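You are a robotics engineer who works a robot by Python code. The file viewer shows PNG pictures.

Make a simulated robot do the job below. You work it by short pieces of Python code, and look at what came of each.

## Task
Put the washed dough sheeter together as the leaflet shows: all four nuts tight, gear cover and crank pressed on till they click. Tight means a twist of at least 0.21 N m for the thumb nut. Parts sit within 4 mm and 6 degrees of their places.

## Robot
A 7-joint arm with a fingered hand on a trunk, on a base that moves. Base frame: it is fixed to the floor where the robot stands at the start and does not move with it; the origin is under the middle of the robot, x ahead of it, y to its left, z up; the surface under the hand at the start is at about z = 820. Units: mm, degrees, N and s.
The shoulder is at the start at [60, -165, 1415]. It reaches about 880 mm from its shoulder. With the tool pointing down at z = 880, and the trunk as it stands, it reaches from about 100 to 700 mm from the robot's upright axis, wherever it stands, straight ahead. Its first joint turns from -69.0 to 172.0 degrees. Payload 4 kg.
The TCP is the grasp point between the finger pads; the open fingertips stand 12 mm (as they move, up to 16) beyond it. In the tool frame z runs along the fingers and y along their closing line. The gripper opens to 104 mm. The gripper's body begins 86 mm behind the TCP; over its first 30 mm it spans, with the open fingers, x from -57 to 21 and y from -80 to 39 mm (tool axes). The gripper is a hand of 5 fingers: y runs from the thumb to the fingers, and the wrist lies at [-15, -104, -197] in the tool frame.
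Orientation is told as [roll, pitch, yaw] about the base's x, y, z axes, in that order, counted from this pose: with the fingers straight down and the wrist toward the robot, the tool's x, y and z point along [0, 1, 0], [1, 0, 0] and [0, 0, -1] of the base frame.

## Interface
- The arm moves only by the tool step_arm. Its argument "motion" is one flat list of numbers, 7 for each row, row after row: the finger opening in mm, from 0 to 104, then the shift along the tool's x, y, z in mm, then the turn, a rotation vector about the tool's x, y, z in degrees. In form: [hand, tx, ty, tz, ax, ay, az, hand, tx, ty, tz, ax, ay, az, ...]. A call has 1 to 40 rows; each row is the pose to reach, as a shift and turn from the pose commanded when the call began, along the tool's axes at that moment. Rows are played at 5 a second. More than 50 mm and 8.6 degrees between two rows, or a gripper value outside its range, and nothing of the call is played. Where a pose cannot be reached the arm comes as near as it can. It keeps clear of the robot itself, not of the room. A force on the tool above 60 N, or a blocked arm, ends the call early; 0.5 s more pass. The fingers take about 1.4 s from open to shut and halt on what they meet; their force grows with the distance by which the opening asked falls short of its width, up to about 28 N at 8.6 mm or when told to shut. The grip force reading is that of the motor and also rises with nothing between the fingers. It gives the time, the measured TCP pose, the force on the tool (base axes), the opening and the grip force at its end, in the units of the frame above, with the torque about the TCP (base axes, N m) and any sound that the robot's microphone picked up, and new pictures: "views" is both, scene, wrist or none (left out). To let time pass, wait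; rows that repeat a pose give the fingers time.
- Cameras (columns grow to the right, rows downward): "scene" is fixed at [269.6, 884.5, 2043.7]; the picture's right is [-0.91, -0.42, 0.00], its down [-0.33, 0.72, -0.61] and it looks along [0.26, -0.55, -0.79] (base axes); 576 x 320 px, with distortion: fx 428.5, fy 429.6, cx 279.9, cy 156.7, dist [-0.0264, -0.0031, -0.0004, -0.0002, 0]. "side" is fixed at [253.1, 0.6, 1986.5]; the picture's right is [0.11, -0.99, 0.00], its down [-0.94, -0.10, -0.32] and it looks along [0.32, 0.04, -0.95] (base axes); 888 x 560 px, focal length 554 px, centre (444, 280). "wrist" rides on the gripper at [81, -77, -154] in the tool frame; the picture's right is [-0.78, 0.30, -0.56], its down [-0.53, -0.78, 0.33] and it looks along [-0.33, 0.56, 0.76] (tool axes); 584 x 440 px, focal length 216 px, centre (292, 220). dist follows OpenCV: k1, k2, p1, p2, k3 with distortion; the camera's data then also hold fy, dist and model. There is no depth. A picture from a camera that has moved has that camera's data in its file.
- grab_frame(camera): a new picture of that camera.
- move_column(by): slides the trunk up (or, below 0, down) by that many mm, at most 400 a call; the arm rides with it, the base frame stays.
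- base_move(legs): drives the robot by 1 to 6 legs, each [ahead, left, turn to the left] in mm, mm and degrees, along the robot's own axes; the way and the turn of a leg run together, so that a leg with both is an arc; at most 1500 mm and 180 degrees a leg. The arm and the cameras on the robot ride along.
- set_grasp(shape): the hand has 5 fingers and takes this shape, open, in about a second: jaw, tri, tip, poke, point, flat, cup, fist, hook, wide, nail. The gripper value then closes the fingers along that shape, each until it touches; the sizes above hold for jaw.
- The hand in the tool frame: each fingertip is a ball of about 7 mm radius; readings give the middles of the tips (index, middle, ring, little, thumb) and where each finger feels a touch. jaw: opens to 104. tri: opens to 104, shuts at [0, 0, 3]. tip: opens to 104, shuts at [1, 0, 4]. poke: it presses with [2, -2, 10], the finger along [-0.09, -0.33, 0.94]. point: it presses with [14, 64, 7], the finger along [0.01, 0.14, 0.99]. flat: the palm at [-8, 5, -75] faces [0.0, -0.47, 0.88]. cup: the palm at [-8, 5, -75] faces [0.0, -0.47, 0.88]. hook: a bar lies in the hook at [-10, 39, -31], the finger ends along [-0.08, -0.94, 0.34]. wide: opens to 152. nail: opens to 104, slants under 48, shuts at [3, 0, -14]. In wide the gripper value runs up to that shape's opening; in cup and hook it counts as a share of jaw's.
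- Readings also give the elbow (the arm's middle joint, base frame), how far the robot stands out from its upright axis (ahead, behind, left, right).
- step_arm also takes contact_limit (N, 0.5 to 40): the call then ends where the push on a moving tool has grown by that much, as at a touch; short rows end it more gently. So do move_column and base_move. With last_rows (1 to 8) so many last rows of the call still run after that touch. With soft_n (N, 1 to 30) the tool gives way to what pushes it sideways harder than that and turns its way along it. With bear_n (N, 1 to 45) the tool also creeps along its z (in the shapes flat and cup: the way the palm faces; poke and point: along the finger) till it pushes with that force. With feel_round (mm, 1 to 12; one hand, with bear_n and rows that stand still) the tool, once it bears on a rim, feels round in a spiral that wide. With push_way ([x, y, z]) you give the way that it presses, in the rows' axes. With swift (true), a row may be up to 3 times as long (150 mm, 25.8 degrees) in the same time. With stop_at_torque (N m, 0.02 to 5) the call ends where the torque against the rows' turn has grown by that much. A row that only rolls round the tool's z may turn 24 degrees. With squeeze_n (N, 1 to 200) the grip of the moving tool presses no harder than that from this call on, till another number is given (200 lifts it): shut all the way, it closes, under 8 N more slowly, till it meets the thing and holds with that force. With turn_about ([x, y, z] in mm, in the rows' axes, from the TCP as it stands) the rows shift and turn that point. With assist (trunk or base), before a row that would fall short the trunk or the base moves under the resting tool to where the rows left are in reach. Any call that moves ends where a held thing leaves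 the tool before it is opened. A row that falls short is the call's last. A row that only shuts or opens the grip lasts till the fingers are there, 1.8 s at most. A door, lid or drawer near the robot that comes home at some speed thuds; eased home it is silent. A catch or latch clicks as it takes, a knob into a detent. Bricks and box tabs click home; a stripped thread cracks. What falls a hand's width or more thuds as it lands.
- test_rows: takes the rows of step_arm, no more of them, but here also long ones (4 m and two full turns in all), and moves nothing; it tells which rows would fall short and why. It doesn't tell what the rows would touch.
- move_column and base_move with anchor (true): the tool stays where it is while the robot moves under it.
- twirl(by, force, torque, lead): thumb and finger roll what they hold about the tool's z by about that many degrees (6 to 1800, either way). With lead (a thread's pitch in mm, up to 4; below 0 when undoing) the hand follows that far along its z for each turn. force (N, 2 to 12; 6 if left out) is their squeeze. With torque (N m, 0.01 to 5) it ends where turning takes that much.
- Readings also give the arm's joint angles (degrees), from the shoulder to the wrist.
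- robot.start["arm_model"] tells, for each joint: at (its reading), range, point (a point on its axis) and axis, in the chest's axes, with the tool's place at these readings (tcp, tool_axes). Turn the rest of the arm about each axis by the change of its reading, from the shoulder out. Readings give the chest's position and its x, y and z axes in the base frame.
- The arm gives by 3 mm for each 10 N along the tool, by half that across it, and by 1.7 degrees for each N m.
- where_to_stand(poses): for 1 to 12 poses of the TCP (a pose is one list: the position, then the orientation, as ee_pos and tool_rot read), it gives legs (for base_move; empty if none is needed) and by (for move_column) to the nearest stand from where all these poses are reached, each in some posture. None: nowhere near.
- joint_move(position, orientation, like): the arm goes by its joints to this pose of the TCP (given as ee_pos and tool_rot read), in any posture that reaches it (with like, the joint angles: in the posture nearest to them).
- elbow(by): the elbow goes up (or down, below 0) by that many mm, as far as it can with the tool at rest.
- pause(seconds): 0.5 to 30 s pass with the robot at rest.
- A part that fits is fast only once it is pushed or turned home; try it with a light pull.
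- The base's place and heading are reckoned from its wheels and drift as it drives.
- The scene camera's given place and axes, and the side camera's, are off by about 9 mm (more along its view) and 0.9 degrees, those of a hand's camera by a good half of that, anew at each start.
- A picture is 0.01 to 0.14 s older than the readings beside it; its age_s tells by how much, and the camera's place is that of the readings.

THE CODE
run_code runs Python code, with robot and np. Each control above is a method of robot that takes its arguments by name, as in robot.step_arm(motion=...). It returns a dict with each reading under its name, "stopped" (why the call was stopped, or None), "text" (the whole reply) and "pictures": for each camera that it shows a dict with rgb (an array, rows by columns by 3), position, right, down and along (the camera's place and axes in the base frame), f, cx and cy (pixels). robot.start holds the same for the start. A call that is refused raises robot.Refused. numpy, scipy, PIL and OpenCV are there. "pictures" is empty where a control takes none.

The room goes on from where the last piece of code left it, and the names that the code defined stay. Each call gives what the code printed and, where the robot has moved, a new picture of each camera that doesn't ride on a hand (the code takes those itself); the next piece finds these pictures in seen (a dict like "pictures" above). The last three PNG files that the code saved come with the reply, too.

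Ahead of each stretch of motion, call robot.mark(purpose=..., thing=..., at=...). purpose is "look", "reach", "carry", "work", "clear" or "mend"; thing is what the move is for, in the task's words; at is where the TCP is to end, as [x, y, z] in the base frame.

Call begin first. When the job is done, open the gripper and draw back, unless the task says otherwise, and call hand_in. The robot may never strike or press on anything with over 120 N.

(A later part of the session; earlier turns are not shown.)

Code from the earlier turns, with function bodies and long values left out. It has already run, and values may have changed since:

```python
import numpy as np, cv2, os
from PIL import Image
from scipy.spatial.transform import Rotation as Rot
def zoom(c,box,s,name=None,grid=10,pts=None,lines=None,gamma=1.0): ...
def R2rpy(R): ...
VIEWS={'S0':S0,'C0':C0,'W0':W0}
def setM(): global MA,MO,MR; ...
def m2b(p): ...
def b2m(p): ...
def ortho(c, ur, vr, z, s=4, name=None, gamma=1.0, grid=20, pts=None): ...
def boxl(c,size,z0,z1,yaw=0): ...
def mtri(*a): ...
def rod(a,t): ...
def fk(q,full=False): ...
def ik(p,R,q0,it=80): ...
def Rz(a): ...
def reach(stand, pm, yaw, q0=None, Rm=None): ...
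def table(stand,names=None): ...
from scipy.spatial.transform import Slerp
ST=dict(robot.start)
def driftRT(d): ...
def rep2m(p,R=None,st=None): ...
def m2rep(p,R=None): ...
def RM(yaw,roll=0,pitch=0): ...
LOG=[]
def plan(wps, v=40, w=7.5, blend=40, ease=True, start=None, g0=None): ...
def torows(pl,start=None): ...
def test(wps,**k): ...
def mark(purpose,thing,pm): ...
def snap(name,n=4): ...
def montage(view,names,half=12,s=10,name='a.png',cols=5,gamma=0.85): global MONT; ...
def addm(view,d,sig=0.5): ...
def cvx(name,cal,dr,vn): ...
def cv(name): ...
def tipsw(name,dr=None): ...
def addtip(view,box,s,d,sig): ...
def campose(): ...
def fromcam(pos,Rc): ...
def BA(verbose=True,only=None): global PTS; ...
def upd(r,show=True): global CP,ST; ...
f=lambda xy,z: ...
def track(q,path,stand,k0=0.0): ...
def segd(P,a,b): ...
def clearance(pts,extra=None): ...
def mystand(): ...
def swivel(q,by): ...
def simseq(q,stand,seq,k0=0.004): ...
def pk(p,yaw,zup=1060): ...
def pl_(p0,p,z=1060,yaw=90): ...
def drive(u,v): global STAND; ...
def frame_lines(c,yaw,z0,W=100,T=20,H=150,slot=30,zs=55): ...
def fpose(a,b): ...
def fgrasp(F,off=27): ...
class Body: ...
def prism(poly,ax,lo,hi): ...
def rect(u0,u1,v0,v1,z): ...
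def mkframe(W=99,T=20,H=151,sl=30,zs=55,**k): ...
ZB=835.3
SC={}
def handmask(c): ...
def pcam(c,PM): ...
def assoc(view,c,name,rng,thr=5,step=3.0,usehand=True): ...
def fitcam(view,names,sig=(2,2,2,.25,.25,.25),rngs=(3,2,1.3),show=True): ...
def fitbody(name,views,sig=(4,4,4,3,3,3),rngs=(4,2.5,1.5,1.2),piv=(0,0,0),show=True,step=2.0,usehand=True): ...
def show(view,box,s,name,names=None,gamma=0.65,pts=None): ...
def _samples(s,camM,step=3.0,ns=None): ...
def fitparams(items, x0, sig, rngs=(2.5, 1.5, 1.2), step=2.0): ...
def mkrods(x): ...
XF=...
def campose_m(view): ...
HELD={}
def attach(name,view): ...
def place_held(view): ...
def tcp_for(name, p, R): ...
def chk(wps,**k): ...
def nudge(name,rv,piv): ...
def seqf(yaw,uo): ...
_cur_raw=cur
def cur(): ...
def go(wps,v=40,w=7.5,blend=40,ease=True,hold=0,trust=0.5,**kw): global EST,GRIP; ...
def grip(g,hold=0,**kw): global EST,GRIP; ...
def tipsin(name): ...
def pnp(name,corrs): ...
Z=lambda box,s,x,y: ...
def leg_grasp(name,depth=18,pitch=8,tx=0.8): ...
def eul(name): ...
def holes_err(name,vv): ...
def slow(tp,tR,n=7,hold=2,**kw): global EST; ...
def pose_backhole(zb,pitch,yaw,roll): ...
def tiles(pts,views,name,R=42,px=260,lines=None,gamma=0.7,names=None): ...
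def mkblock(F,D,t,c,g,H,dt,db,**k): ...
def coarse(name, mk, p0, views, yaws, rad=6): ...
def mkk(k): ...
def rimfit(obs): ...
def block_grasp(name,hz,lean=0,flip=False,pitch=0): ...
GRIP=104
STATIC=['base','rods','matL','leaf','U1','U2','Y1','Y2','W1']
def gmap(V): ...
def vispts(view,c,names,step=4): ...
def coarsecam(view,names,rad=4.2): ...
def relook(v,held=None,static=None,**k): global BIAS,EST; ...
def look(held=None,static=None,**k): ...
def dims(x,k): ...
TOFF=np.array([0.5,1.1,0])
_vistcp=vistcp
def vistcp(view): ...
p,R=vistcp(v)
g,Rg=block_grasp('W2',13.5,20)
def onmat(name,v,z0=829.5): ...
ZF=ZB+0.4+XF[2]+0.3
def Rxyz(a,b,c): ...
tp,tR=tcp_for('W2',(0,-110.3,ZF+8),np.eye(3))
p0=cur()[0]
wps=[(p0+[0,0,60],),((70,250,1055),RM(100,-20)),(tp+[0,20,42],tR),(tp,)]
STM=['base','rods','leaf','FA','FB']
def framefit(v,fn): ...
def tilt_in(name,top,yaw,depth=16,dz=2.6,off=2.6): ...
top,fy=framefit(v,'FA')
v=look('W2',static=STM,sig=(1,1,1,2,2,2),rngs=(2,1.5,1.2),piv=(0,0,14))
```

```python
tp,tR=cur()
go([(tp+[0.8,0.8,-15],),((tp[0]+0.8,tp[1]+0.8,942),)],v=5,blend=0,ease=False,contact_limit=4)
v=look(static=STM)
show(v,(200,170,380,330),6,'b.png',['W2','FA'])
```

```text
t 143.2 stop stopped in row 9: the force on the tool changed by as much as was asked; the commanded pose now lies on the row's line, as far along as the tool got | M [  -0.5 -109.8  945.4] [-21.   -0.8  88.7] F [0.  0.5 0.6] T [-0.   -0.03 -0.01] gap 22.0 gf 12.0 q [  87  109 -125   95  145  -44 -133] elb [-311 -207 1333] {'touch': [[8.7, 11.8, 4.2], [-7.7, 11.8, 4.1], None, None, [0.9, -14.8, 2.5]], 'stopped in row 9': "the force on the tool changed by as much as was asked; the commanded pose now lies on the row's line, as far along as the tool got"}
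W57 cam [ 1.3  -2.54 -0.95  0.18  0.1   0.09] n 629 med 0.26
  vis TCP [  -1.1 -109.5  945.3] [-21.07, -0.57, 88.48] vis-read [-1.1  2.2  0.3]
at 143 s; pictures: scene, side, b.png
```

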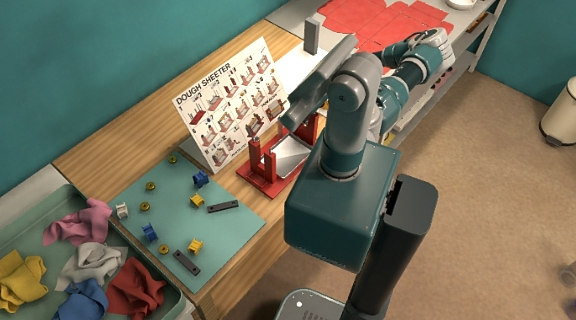

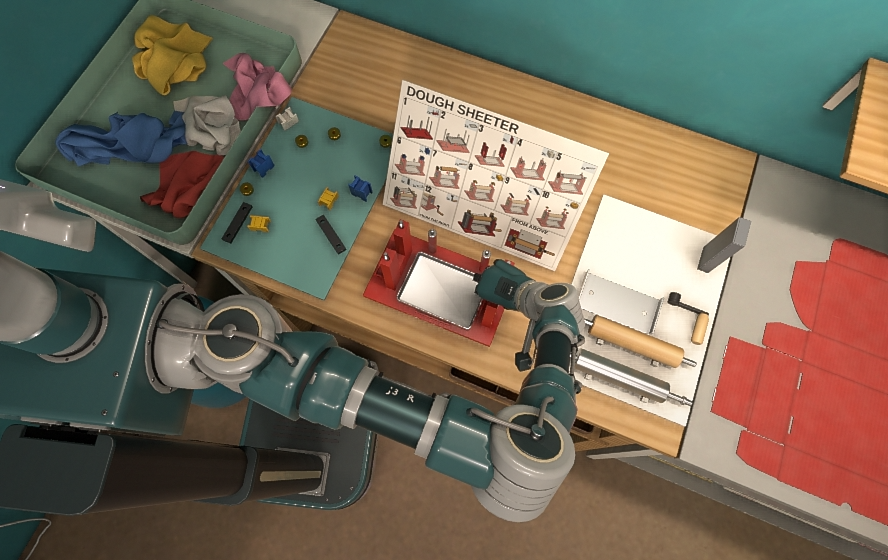

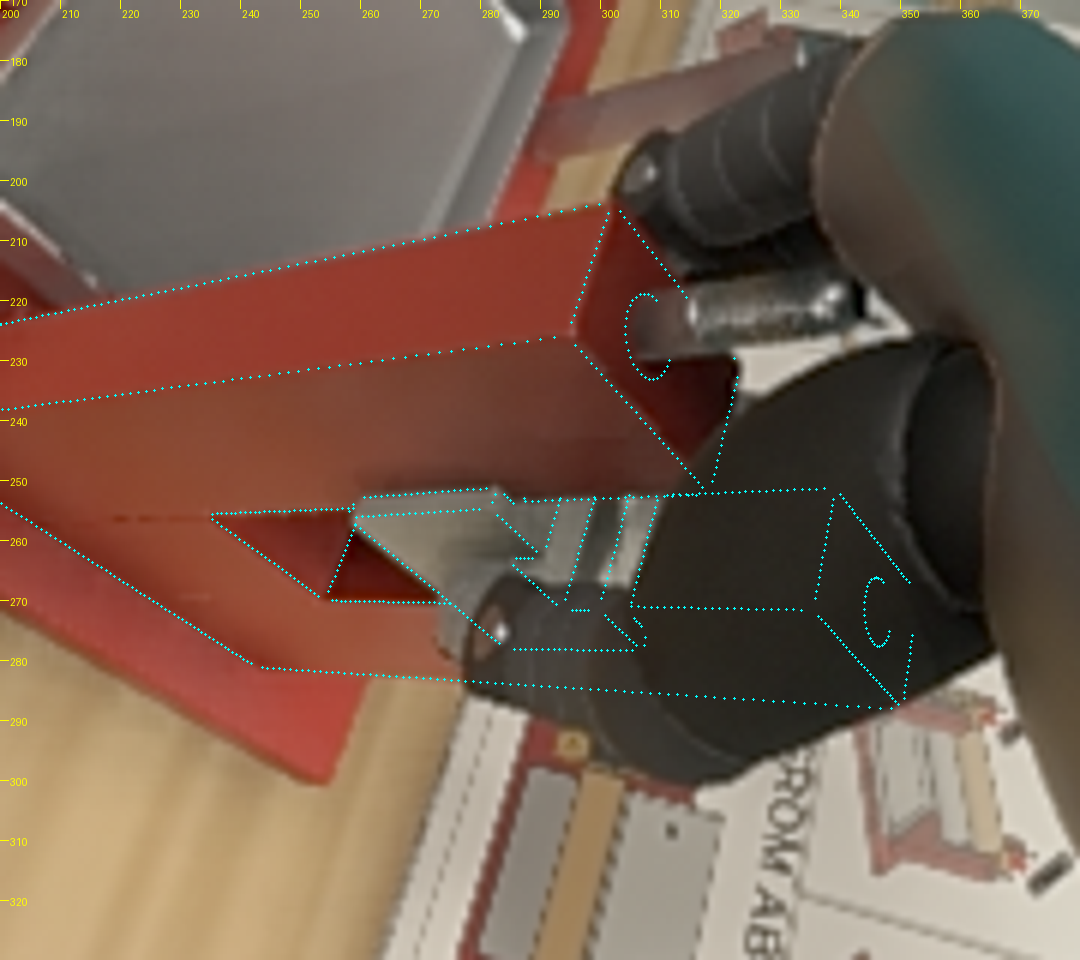

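```python
mark('clear','first white bearing block',(0,-110,1035))
grip(42); print(LOG[-1].split('\n')[0:2])
HELD.clear(); SC['W2'].p=np.array([0,-110.4,889.0]); SC['W2'].R=np.eye(3)
v=look(static=STM); fitbody('W2',[v],sig=(1,1,4,1,1,1),rngs=(3,2,1.2)); show(v,(200,170,380,330),6,'a.png',['W2','FA'])
g1,Rg1=block_grasp('W1',13.5,20,pitch=-8); mark('reach','second white bearing block',g1)
p0=cur()[0]
wps=[(p0+[0,0,105],None,42),((90,250,1050),RM(75,-20,-4)),(g1+[-25,-25,110],Rg1,42),(g1+[-4,-8,50],Rg1,42)]
chk(wps,blend=30); go(wps,blend=30,hold=1)
STATIC=['base','rods','matL','leaf','U1','U2','Y1','Y2']
v=look(static=STATIC+['W1']); fitbody('W1',[v],sig=(1,1,.15,.2,.2,3),rngs=(2,1.5,1.2)); tipsin('W1')
show(v,(130,90,440,380),4,'b.png',['W1'])
snap('S58');snap('C58'); zoom(cv('C58'),(60,160,180,260),9,'c.png',gamma=0.8)
```

```text
t 144.9 stop None | M [  -2.4 -110.2  945.5] [-21.3  -0.9  88.7] F [-2.3 -1.3  3.5] T [ 0.04 -0.2   0.02] gap 40.9 gf 0.1 q [  87  109 -125   95  145  -44 -133] elb [-314 -209 1333] {'mean force': [-1.22, 0.26, 1.39], 'touch': [None, None, [-31.0, 10.0, -29.5], None, None]}
['time_s: 144.9', 'ee_pos: [589.1, -76.1, 945.8]']
W58 cam [ 1.25 -2.06 -1.18  0.15 -0.02  0.03] n 646 med 0.26
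  vis TCP [  -2.5 -110.1  946.4] [-21.3, -0.77, 88.48] vis-read [-1.   2.2  1.2]
W2 p [  -0.1  -111.14  888.66] rpy [-2.24 -0.32 -0.02] n 115 med 0.19 sd [0.96 0.52 1.19 0.87 1.04 0.48]
rows 23 err 0 clear 73 lim 17 [ 58  14 -82  59  31 -31  16] | every row is in reach
t 150.5 stop None | M [241.2 505.6 895.8] [-19.6  -7.8  62.9] F [-0.1  0.6  0.2] T [ 0.03 -0.   -0.03] gap 41.3 gf 0.0 q [ 59  15 -84  60  32 -31  17] elb [ -18  147 1173] {}
W59 cam [ 0.3   0.76  0.83  0.   -0.04 -0.03] n 334 med 0.26
  vis TCP [243.7 504.9 894.1] [-19.7, -7.82, 62.84] vis-read [ 1.4  1.5 -0.9]
W1 p [245.76 511.12 829.5 ] rpy [ -0.03  -0.03 -27.72] n 197 med 0.28 sd [0.31 0.16 0.15 0.23 0.2  0.52]
tips in W1 [[-5.7, 22.6, 61.6], [10.0, 21.2, 67.1], [6.1, -21.3, 124.0], [14.5, -24.6, 133.5], [2.6, -35.0, 57.5]] touch []
at 151 s; pictures: scene, side, a.png, b.png, c.png
```

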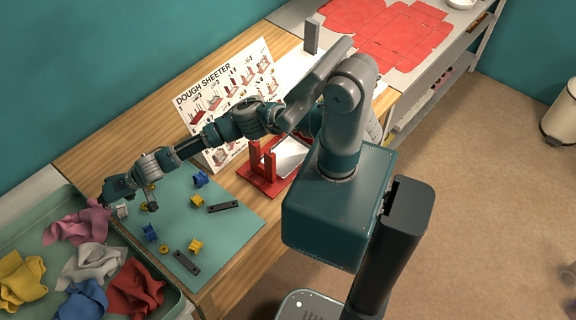

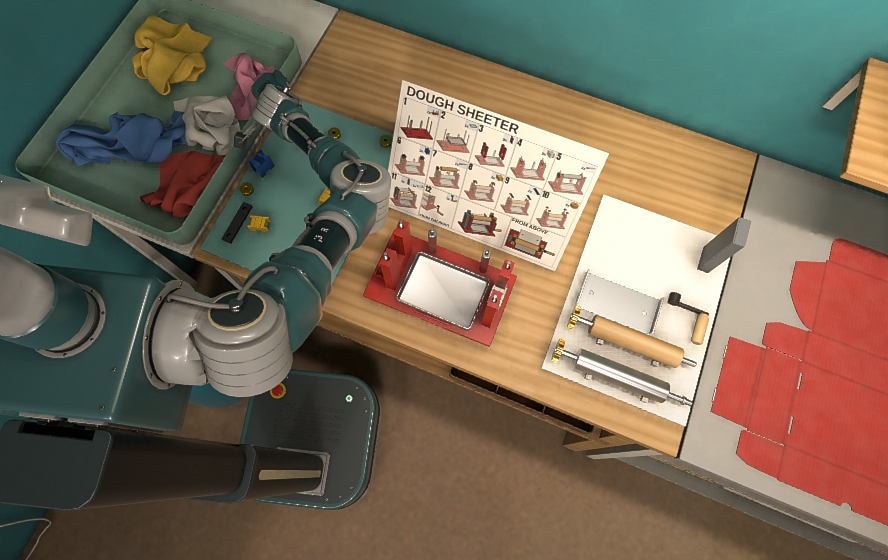

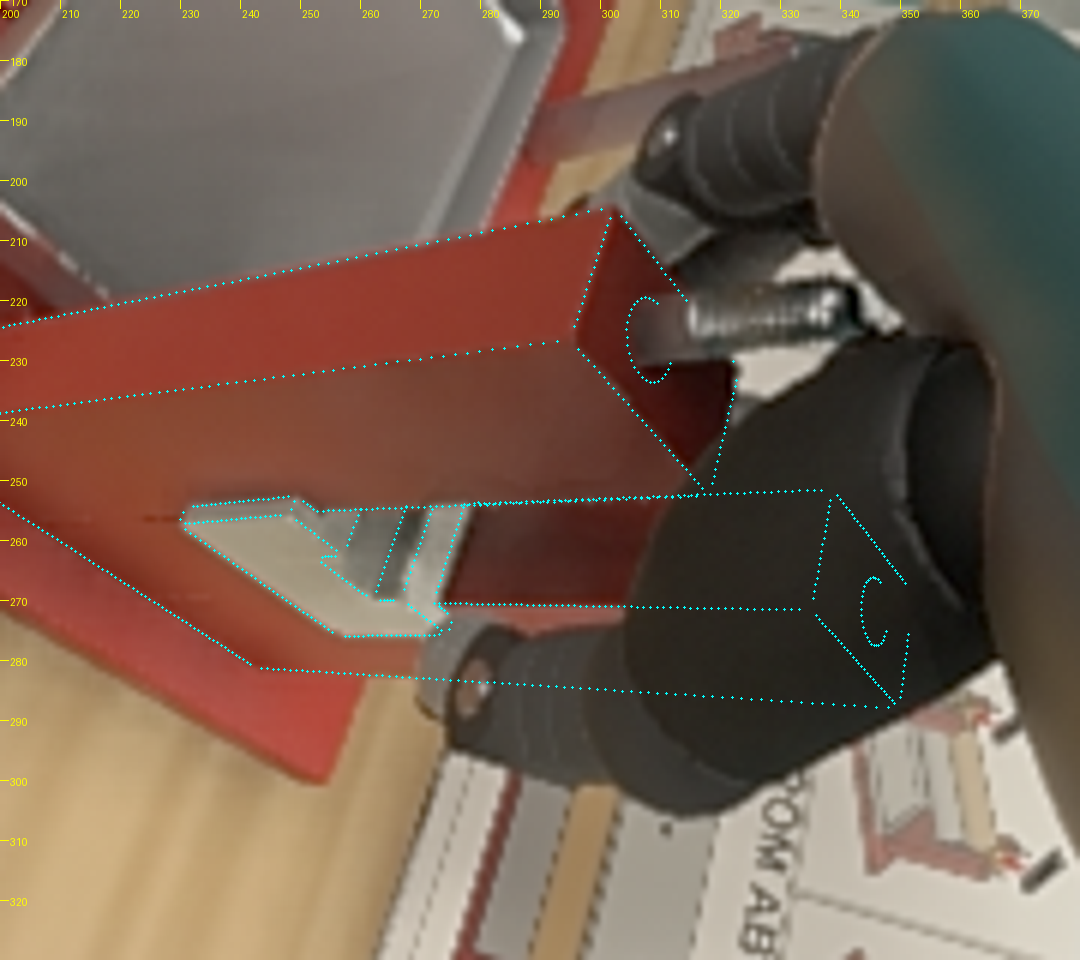

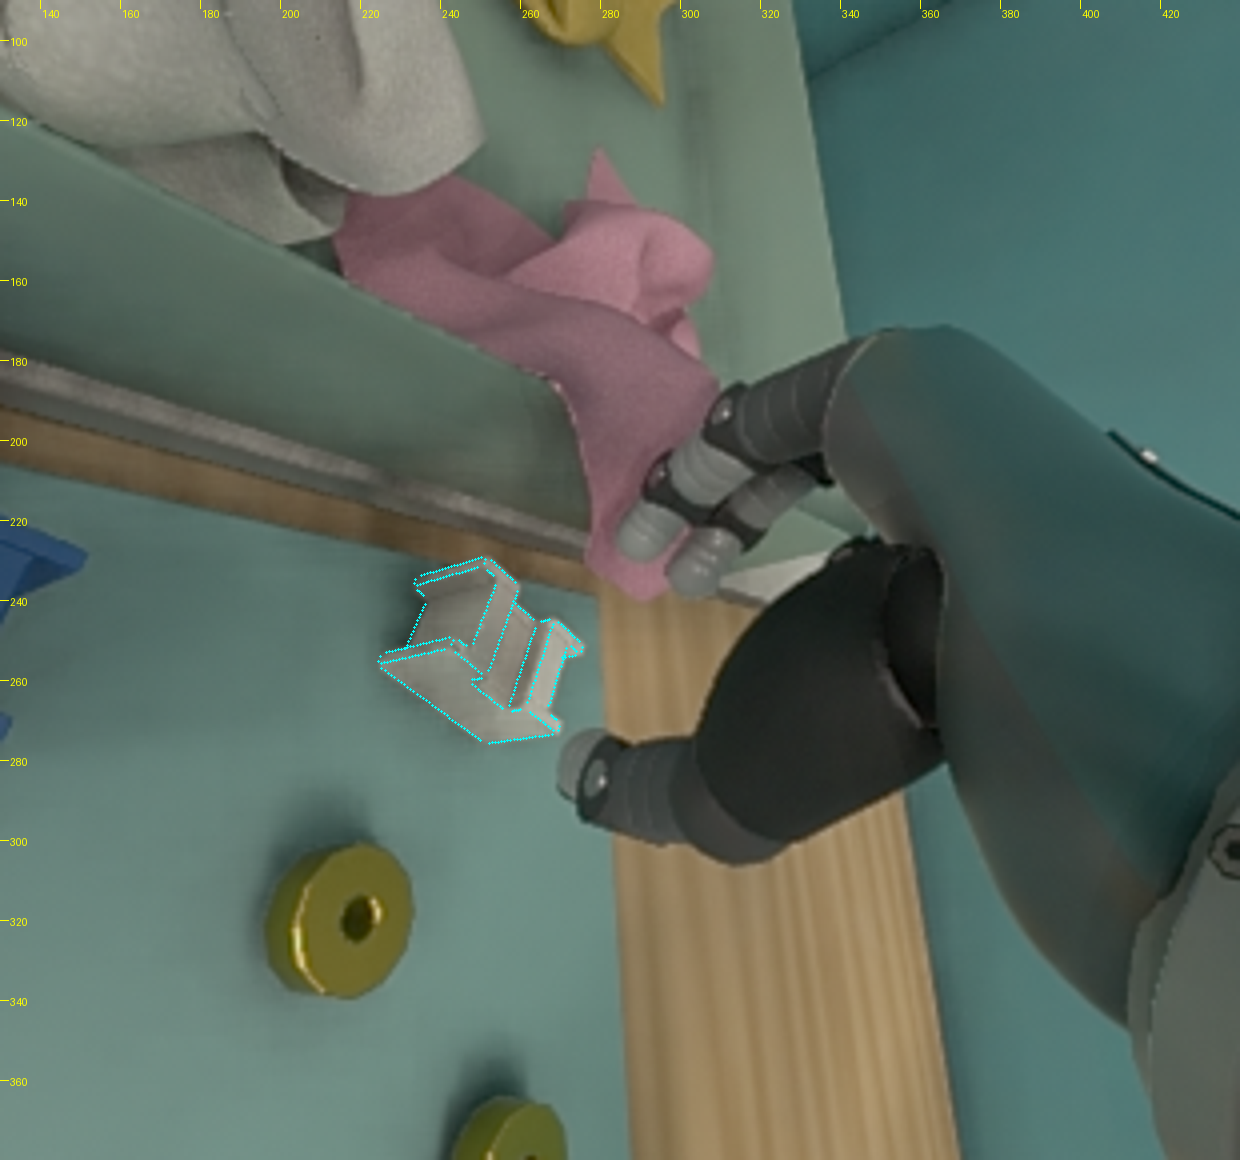

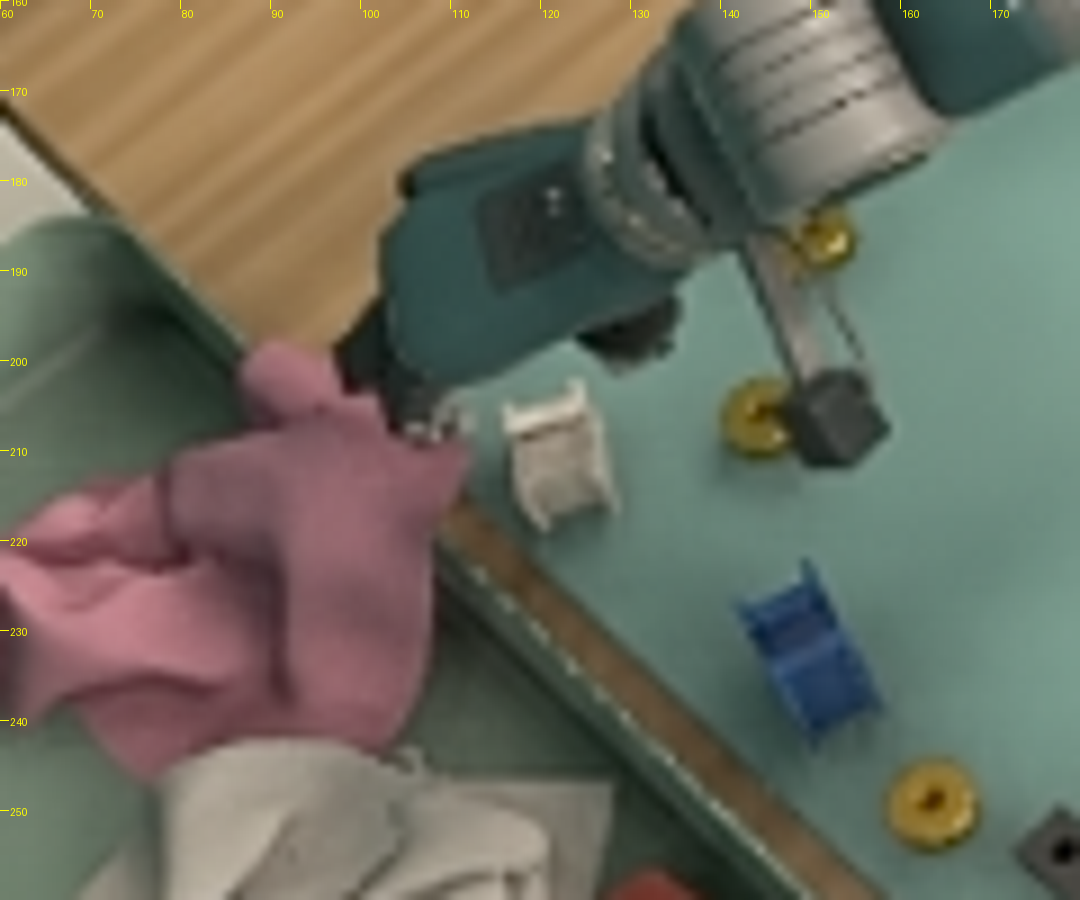

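```python
print('cloth corner',mtri((v,(130,90),4,(590,560)),('C58',(60,160),9,(465,465)),('S0',(150,20),4,(505,344))))
g1,Rg1=block_grasp('W1',13.8,20,pitch=-8)
r=go([(g1+[-1,-3,24],Rg1,40),(g1,Rg1,40)],v=10,blend=5,contact_limit=4)
if r['stopped'] is None:
    grip(0,squeeze_n=12)
v=look(static=STATIC); onmat('W1',v)
show(v,(230,200,340,310),9,'a.png',['W1'])
```

```text
cloth corner (array([253.9, 535.9, 869.9]), [array([-2.5, -3.1]), array([ 0.1, -1.2]), array([0.4, 0.2])])
t 152.9 stop None | M [245.4 511.  846.7] [-19.9  -8.2  61.8] F [ 0.3 -3.1  1.1] T [ 0.19  0.05 -0.04] gap 39.5 gf 0.0 q [ 55   9 -83  48  28 -25  17] elb [ -36  177 1150] {}
t 154.2 stop None | M [243.8 513.1 847. ] [-20.1  -8.   62. ] F [1.3 0.4 0.5] T [-0.02  0.01  0.03] gap 21.3 gf 12.2 q [ 55   9 -83  48  28 -25  17] elb [ -34  181 1149] {'mean force': [-0.04, -0.83, 0.49], 'touch': [[7.8, 13.4, 4.1], [-9.4, 13.6, 2.7], None, None, [0.1, -14.8, 4.4]]}
W60 cam [ 1.05  0.82  0.71  0.02 -0.01 -0.  ] n 179 med 0.29
  vis TCP [245.4 511.9 846.6] [-20.14, -8.06, 61.99] vis-read [ 2.1  0.5 -0.6]
W1 p [246.34 510.53 829.5 ] rpy [  0.02   0.   -27.53] n 121 med 0.22 sd [0.39 0.34 0.15 0.2  0.2  0.91]
tips in W1 [[-8.3, 18.1, 12.4], [7.5, 19.4, 18.1], [1.9, -15.8, 77.9], [10.2, -17.6, 87.1], [0.0, -18.7, 11.3]] touch [[-7.2, 15.0, 12.5], [8.5, 14.1, 19.7], None, None, [-0.1, -13.3, 10.9]]
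at 154 s; pictures: scene, side, a.png
```

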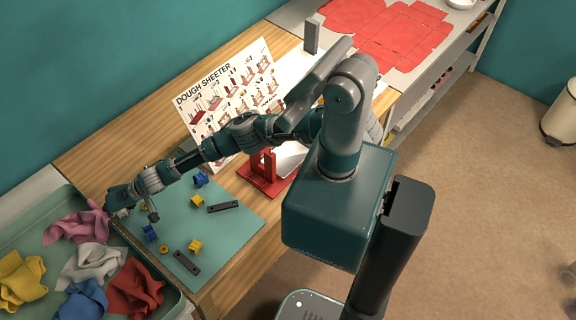

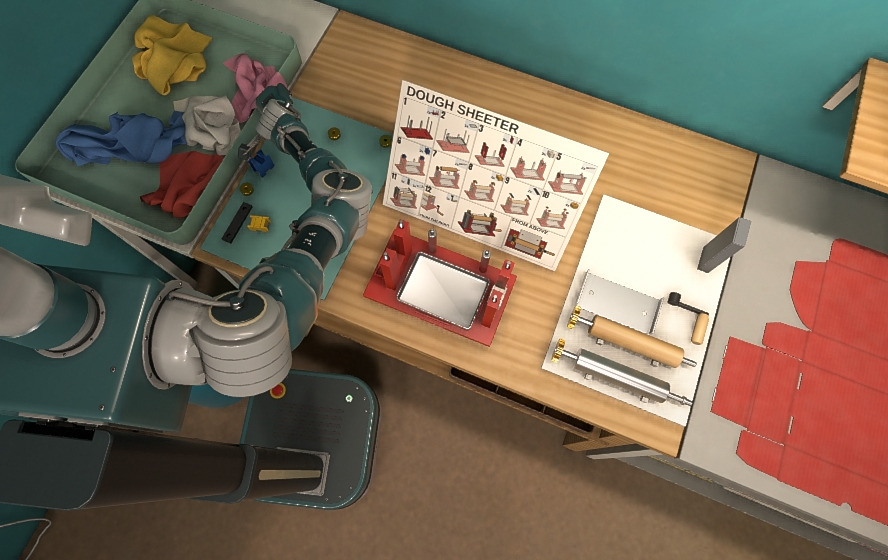

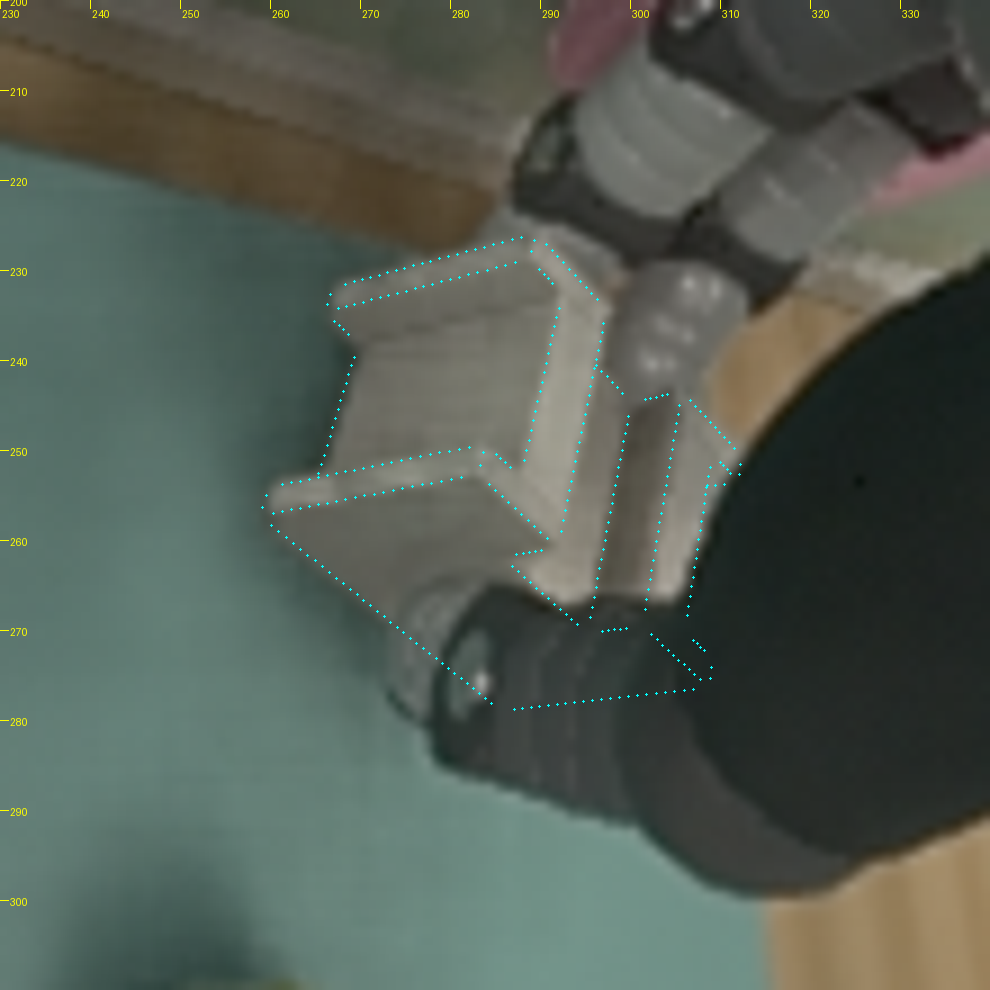

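```python
def tilt_keys(name,top,yaw,depth=16,dz=2.6,off=2.6,su=1,sv=-1):
    Pc=np.array([15*su,10.65*sv,-0.6]); Y=Rz(yaw); C=np.array([top[0],top[1],ZF+0.3])+Y@[15.75*su,9.85*sv,0]; Rt=Y@Rxyz(-12*sv,8*su,0); Rh=Y@Rxyz(-5*sv,3.3*su,0)
    def at(d,R): return tcp_for(name,C+Y@(np.array(d)*[su,-sv,1])-R@Pc,R)
    return [(at((-off,-off,3),Rt),3),(at((-off,-off,-dz),Rt),2),(at((0.4,0.7,-dz-.2),Rt),2),(at((0.3,0.5,-dz+.3),Rh),2),(at((-0.1,0,-dz-.4),Y),2),(at((-0.75,-0.8,-depth),Y),3)]
def keyplan(keys):
    pl=[]; p0,R0_=cur()
    for (p,R),n in keys:
        sl=Slerp([0,1],Rot.from_matrix([R0_,R]))
        for t in np.arange(1,n+1)/n: pl.append((p0+(p-p0)*t,sl(t).as_matrix(),GRIP))
        p0,R0_=p,R
    return pl
def tilt_in(name,top,yaw,n0=3,**k):
    keys=tilt_keys(name,top,yaw,**k); keys[0]=(keys[0][0],n0)
    return upd(robot.step_arm(motion=torows(keyplan(keys)),contact_limit=6))
# arrive already tipped
(tp,tR),_=tilt_keys('W1',(0,109.8),0,sv=1)[0]; tp=tp+[0,0,5]; print(tp,R2rpy(tR))
mark('carry','second white bearing block',(0,110,950))
p0=cur()[0]
wps=[(p0+[-4,-12,35],),((170,420,960),),((50,220,1055),RM(82,-15,0)),(tp+[0,5,40],tR),(tp,)]
chk(wps); go(wps,hold=2)
STM=['base','rods','leaf','FA','FB','matL']
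v=look('W1',static=STM,sig=(.7,.7,.7,1.5,1.5,1.5),rngs=(2,1.5,1.2),piv=(0,0,14)); tipsin('W1')
show(v,(0,0,584,440),2.4,'a.png'); show(v,(210,190,350,320),8,'b.png')
```

```text
[  -0.40745179  116.25216276 1014.74500602] [-12.21918873   3.98546459  90.07495093]
rows 16 err 0 clear 85 lim 14 [ 60  95 -87 128  95 -35 -56] | every row is in reach
t 158.1 stop None | M [   1.9  114.4 1014.7] [-11.9   3.8  90.1] F [-0.5  0.5 -0.2] T [ 0.01  0.   -0.01] gap 21.2 gf 12.9 q [ 62  95 -89 127  95 -36 -55] elb [-226 -195 1346] {'mean force': [-0.09, 0.18, -0.12], 'touch': [[8.2, 12.8, 3.7], [-9.0, 13.9, 2.5], None, None, [0.2, -14.7, 4.0]]}
W61 cam [ 0.03 -1.77 -1.16  0.17 -0.01  0.01] n 489 med 0.31
  vis TCP [   0.   115.2 1015.4] [-12.05, 3.91, 89.83] vis-read [-0.4  1.8  0.3]
W1 p [ -0.71 110.81 999.32] rpy [-11.67   7.41   0.14] n 122 med 0.23 sd [0.53 0.47 0.73 0.88 0.96 0.76]
tips in W1 [[-7.2, 18.0, 12.2], [7.7, 19.6, 17.5], [0.6, -13.2, 85.3], [10.0, -15.1, 93.2], [-0.1, -18.5, 11.0]] touch [[-7.7, 14.6, 12.2], [8.2, 14.6, 19.1], None, None, [-0.4, -13.1, 10.8]]
at 158 s; pictures: scene, side, a.png, b.png
```

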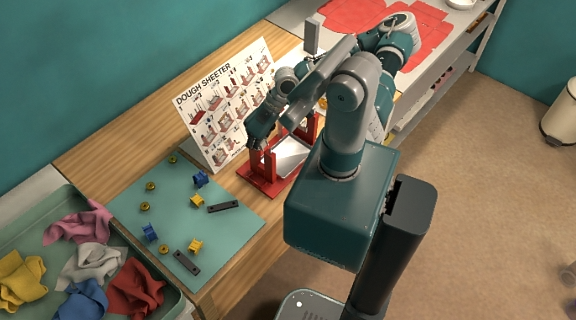

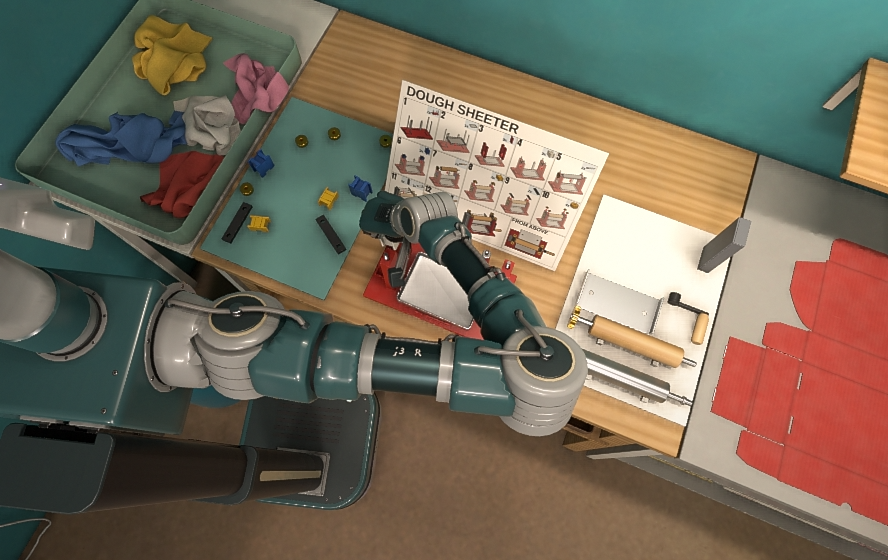

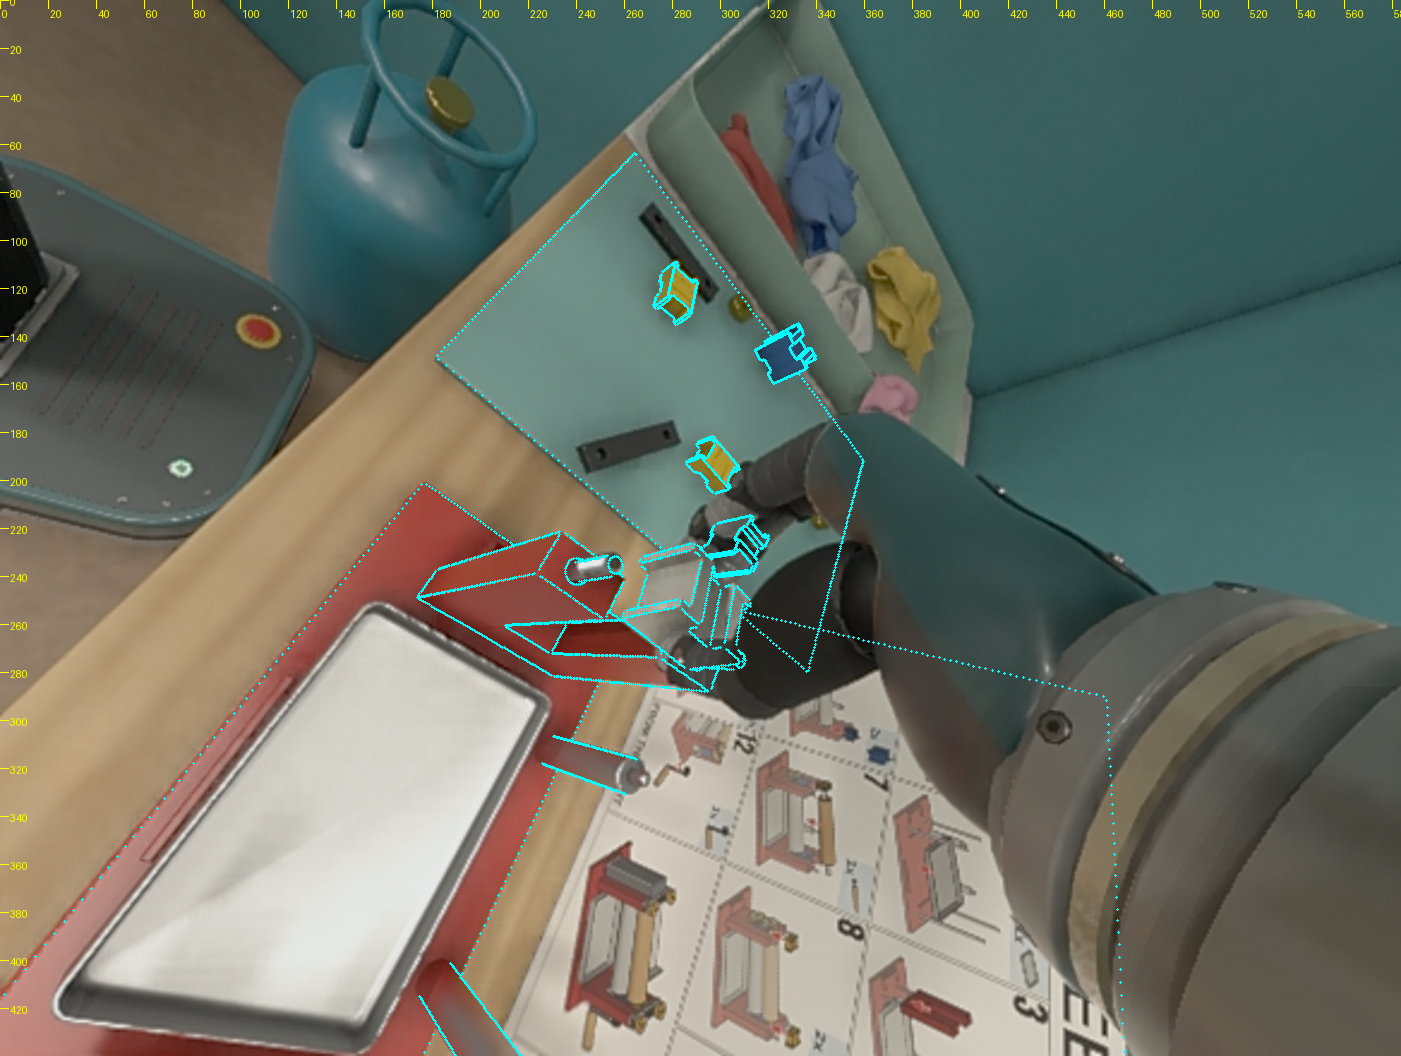

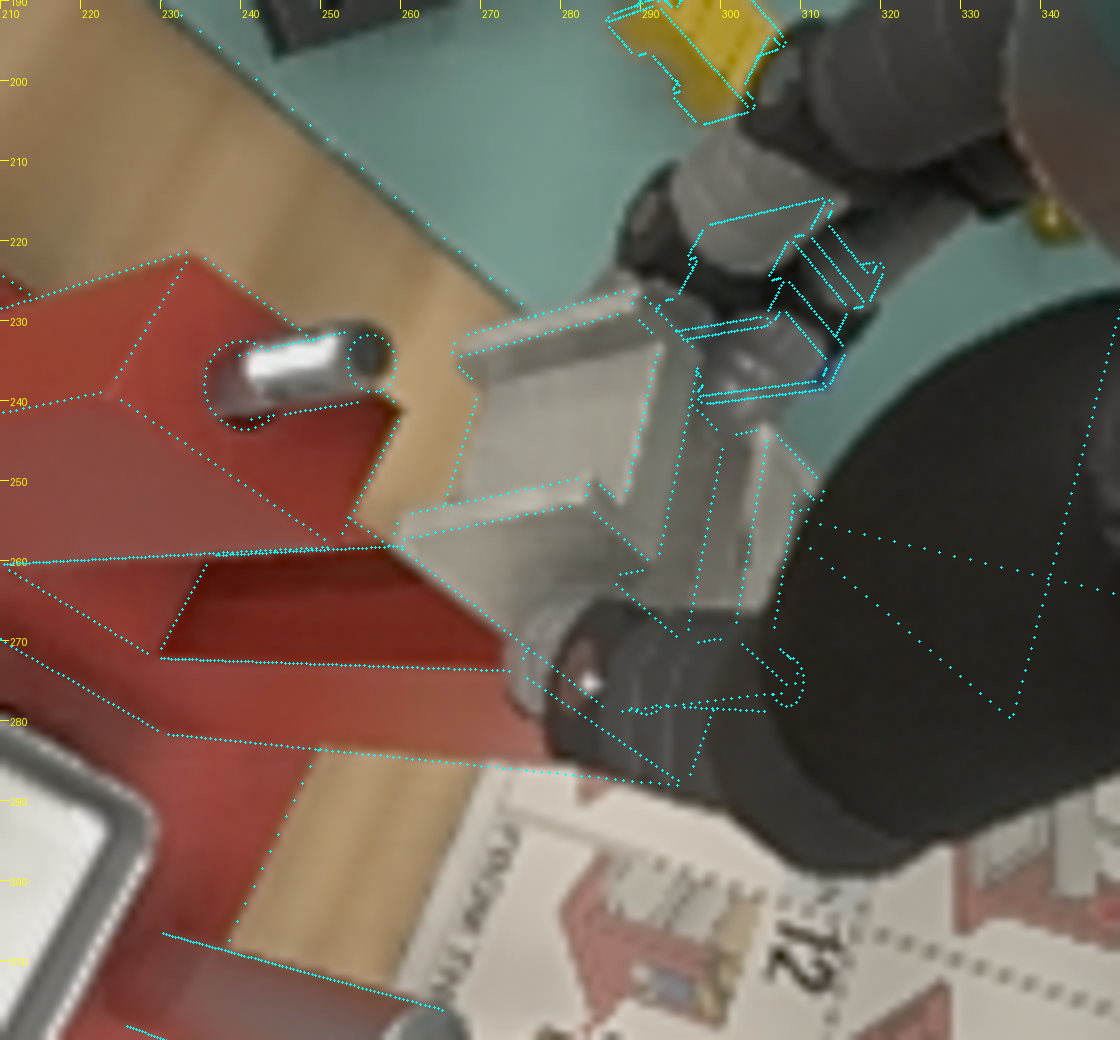

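```python
print(v, cur()[0], R2rpy(cur()[1]), HELD.keys())
```

```text
W61 [   0.02220578  115.15087683 1015.43234021] [-12.05355486   3.90761373  89.82842585] dict_keys(['W1'])
at 158 s; pictures: none, as the robot has not moved
```

```python
top,fy=framefit(v,'FB'); print(top,fy)
r=tilt_in('W1',top,fy,n0=1,sv=1); print(r['stopped'], r['text'][:600])
v=look(); print(cur()[0],R2rpy(cur()[1]),SC['W1'].p,eul('W1'))
```

```text
FB p [ -0.08 109.5  835.7 ] rpy [-0.16  0.02  0.75] n 272 med 0.13 sd [0.3  0.32 0.2  0.16 0.1  0.26]
[ -0.03476072 109.91028911 984.70326662] 0.7495152980266521
t 160.9 stop None | M [ -3.1 110.8 984.9] [-19.4  -7.8  90.4] F [ 1.  -1.2  0.3] T [-0.02  0.01  0.01] gap 21.7 gf 11.9 q [  64   98 -103  124  127  -18  -98] elb [-243 -201 1349] {'touch': [[8.3, 13.7, 3.9], [-8.4, 13.5, 2.9], None, None, [-0.6, -14.7, 5.0]]}
None time_s: 160.9
ee_pos: [651.1, 136.5, 985.0]
tool_rot: [-19.4, -7.7, 74.0]
ft_force: [0.6, -1.4, 0.3]
torque: [-0.02, 0.02, 0.01]
finger_gap: 21.7
grip_force: 11.9
shape: tri
fingertips: [[9.6, 16.8, 3.7], [-7.7, 18.7, 4.5], [-25.1, -4.7, -65.3], [-36.7, -5.4, -69.8], [-0.5, -20.1, 3.3]]
touch: [[8.3, 13.7, 3.9], [-8.4, 13.5, 2.9], -, -, [-0.6, -14.7, 5.0]]
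joint angles: [63.6, 97.9, -103.0, 123.8, 127.3, -18.4, -97.9]
elbow: [332.7, -92.5, 1348.8]
joints allow a turn about the tool's z of: [100.0, -200.0]
trunk travel left (down, up): [-836.0, 74.0]
robot x, y, heading: [301.4, 414.2, -0.3]
st
W62 cam [2.56 1.76 0.95 0.06 0.01 0.13] n 548 med 0.23
  vis TCP [ -1.5 110.4 985.9] [-19.4, -7.72, 90.42] vis-read [1.9 1.1 1. ]
[ -1.49100683 110.43186622 985.91313277] [-19.40370822  -7.72133297  90.42004895] [ -0.10840593 109.43191074 969.2992241 ] [-0.10963158 -0.08946609  1.22147205]
at 161 s; pictures: scene, side
```

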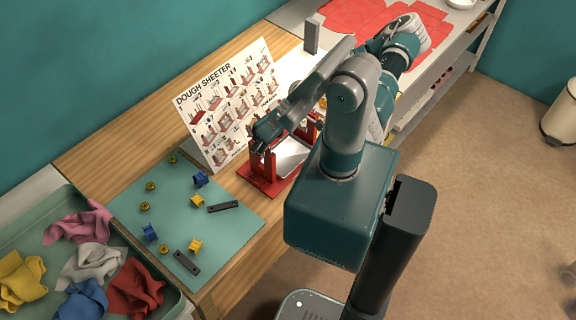

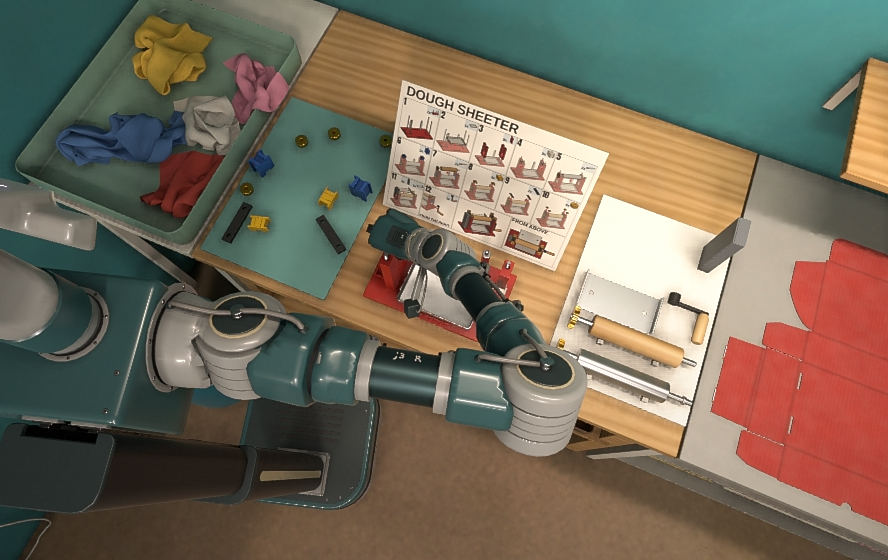

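```python
show(v,np.array([200,100,460,340]),4,'a.png',names=['W1','FB','rods'])
Image.fromarray(VIEWS[v]['rgb']).resize((1168,880)).save('b.png')
print(HELD['W1'][0])
```

```text
[-14.50233861  34.57060635 207.26678696]
at 161 s; pictures: a.png, b.png
```

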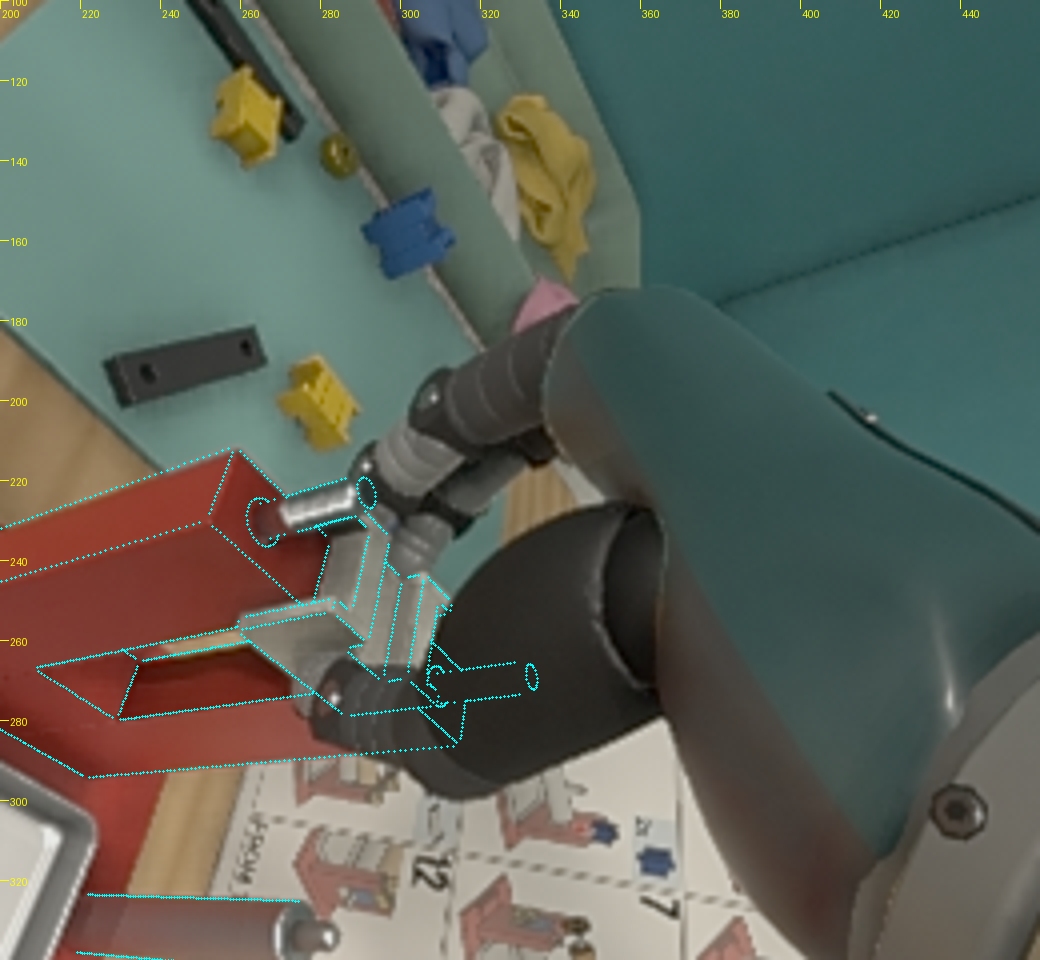

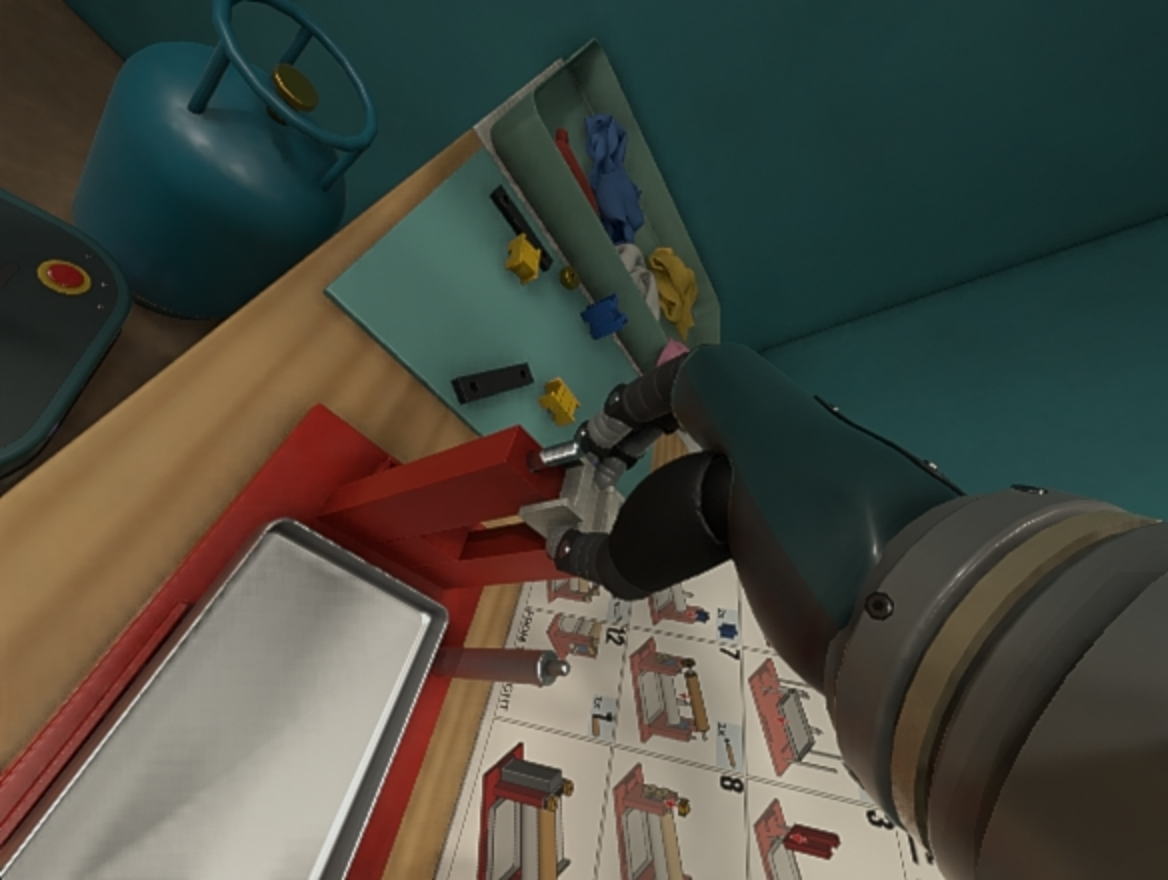

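```python
p,R=cur()
r=go([(np.array([p[0],p[1],950]),R,None)],v=20,contact_limit=4)
v=look(); print(SC['W1'].p,eul('W1'))
show(v,np.array([200,100,460,340]),4,'a.png',names=['W1','FB','rods'])
```

```text
t 162.8 stop None | M [ -0.7 110.3 949.2] [-19.4  -7.8  90.4] F [-0.3 -2.   0.2] T [-0.04  0.03 -0.02] gap 21.8 gf 12.6 q [  64   93 -110  120  138  -14 -111] elb [-223 -194 1333] {'touch': [[8.0, 12.0, 3.7], [-7.9, 12.6, 4.0], None, None, [1.3, -15.5, 4.5]]}
W63 cam [ 1.52  0.75  1.41  0.04  0.12 -0.06] n 514 med 0.25
  vis TCP [ -1.  110.7 948.4] [-19.3, -7.76, 90.37] vis-read [ 0.9  1.6 -0.2]
[  0.3163113  109.69034367 931.7802919 ] [-0.07258663  0.01313267  1.1814013 ]
at 163 s; pictures: scene, side, a.png
```

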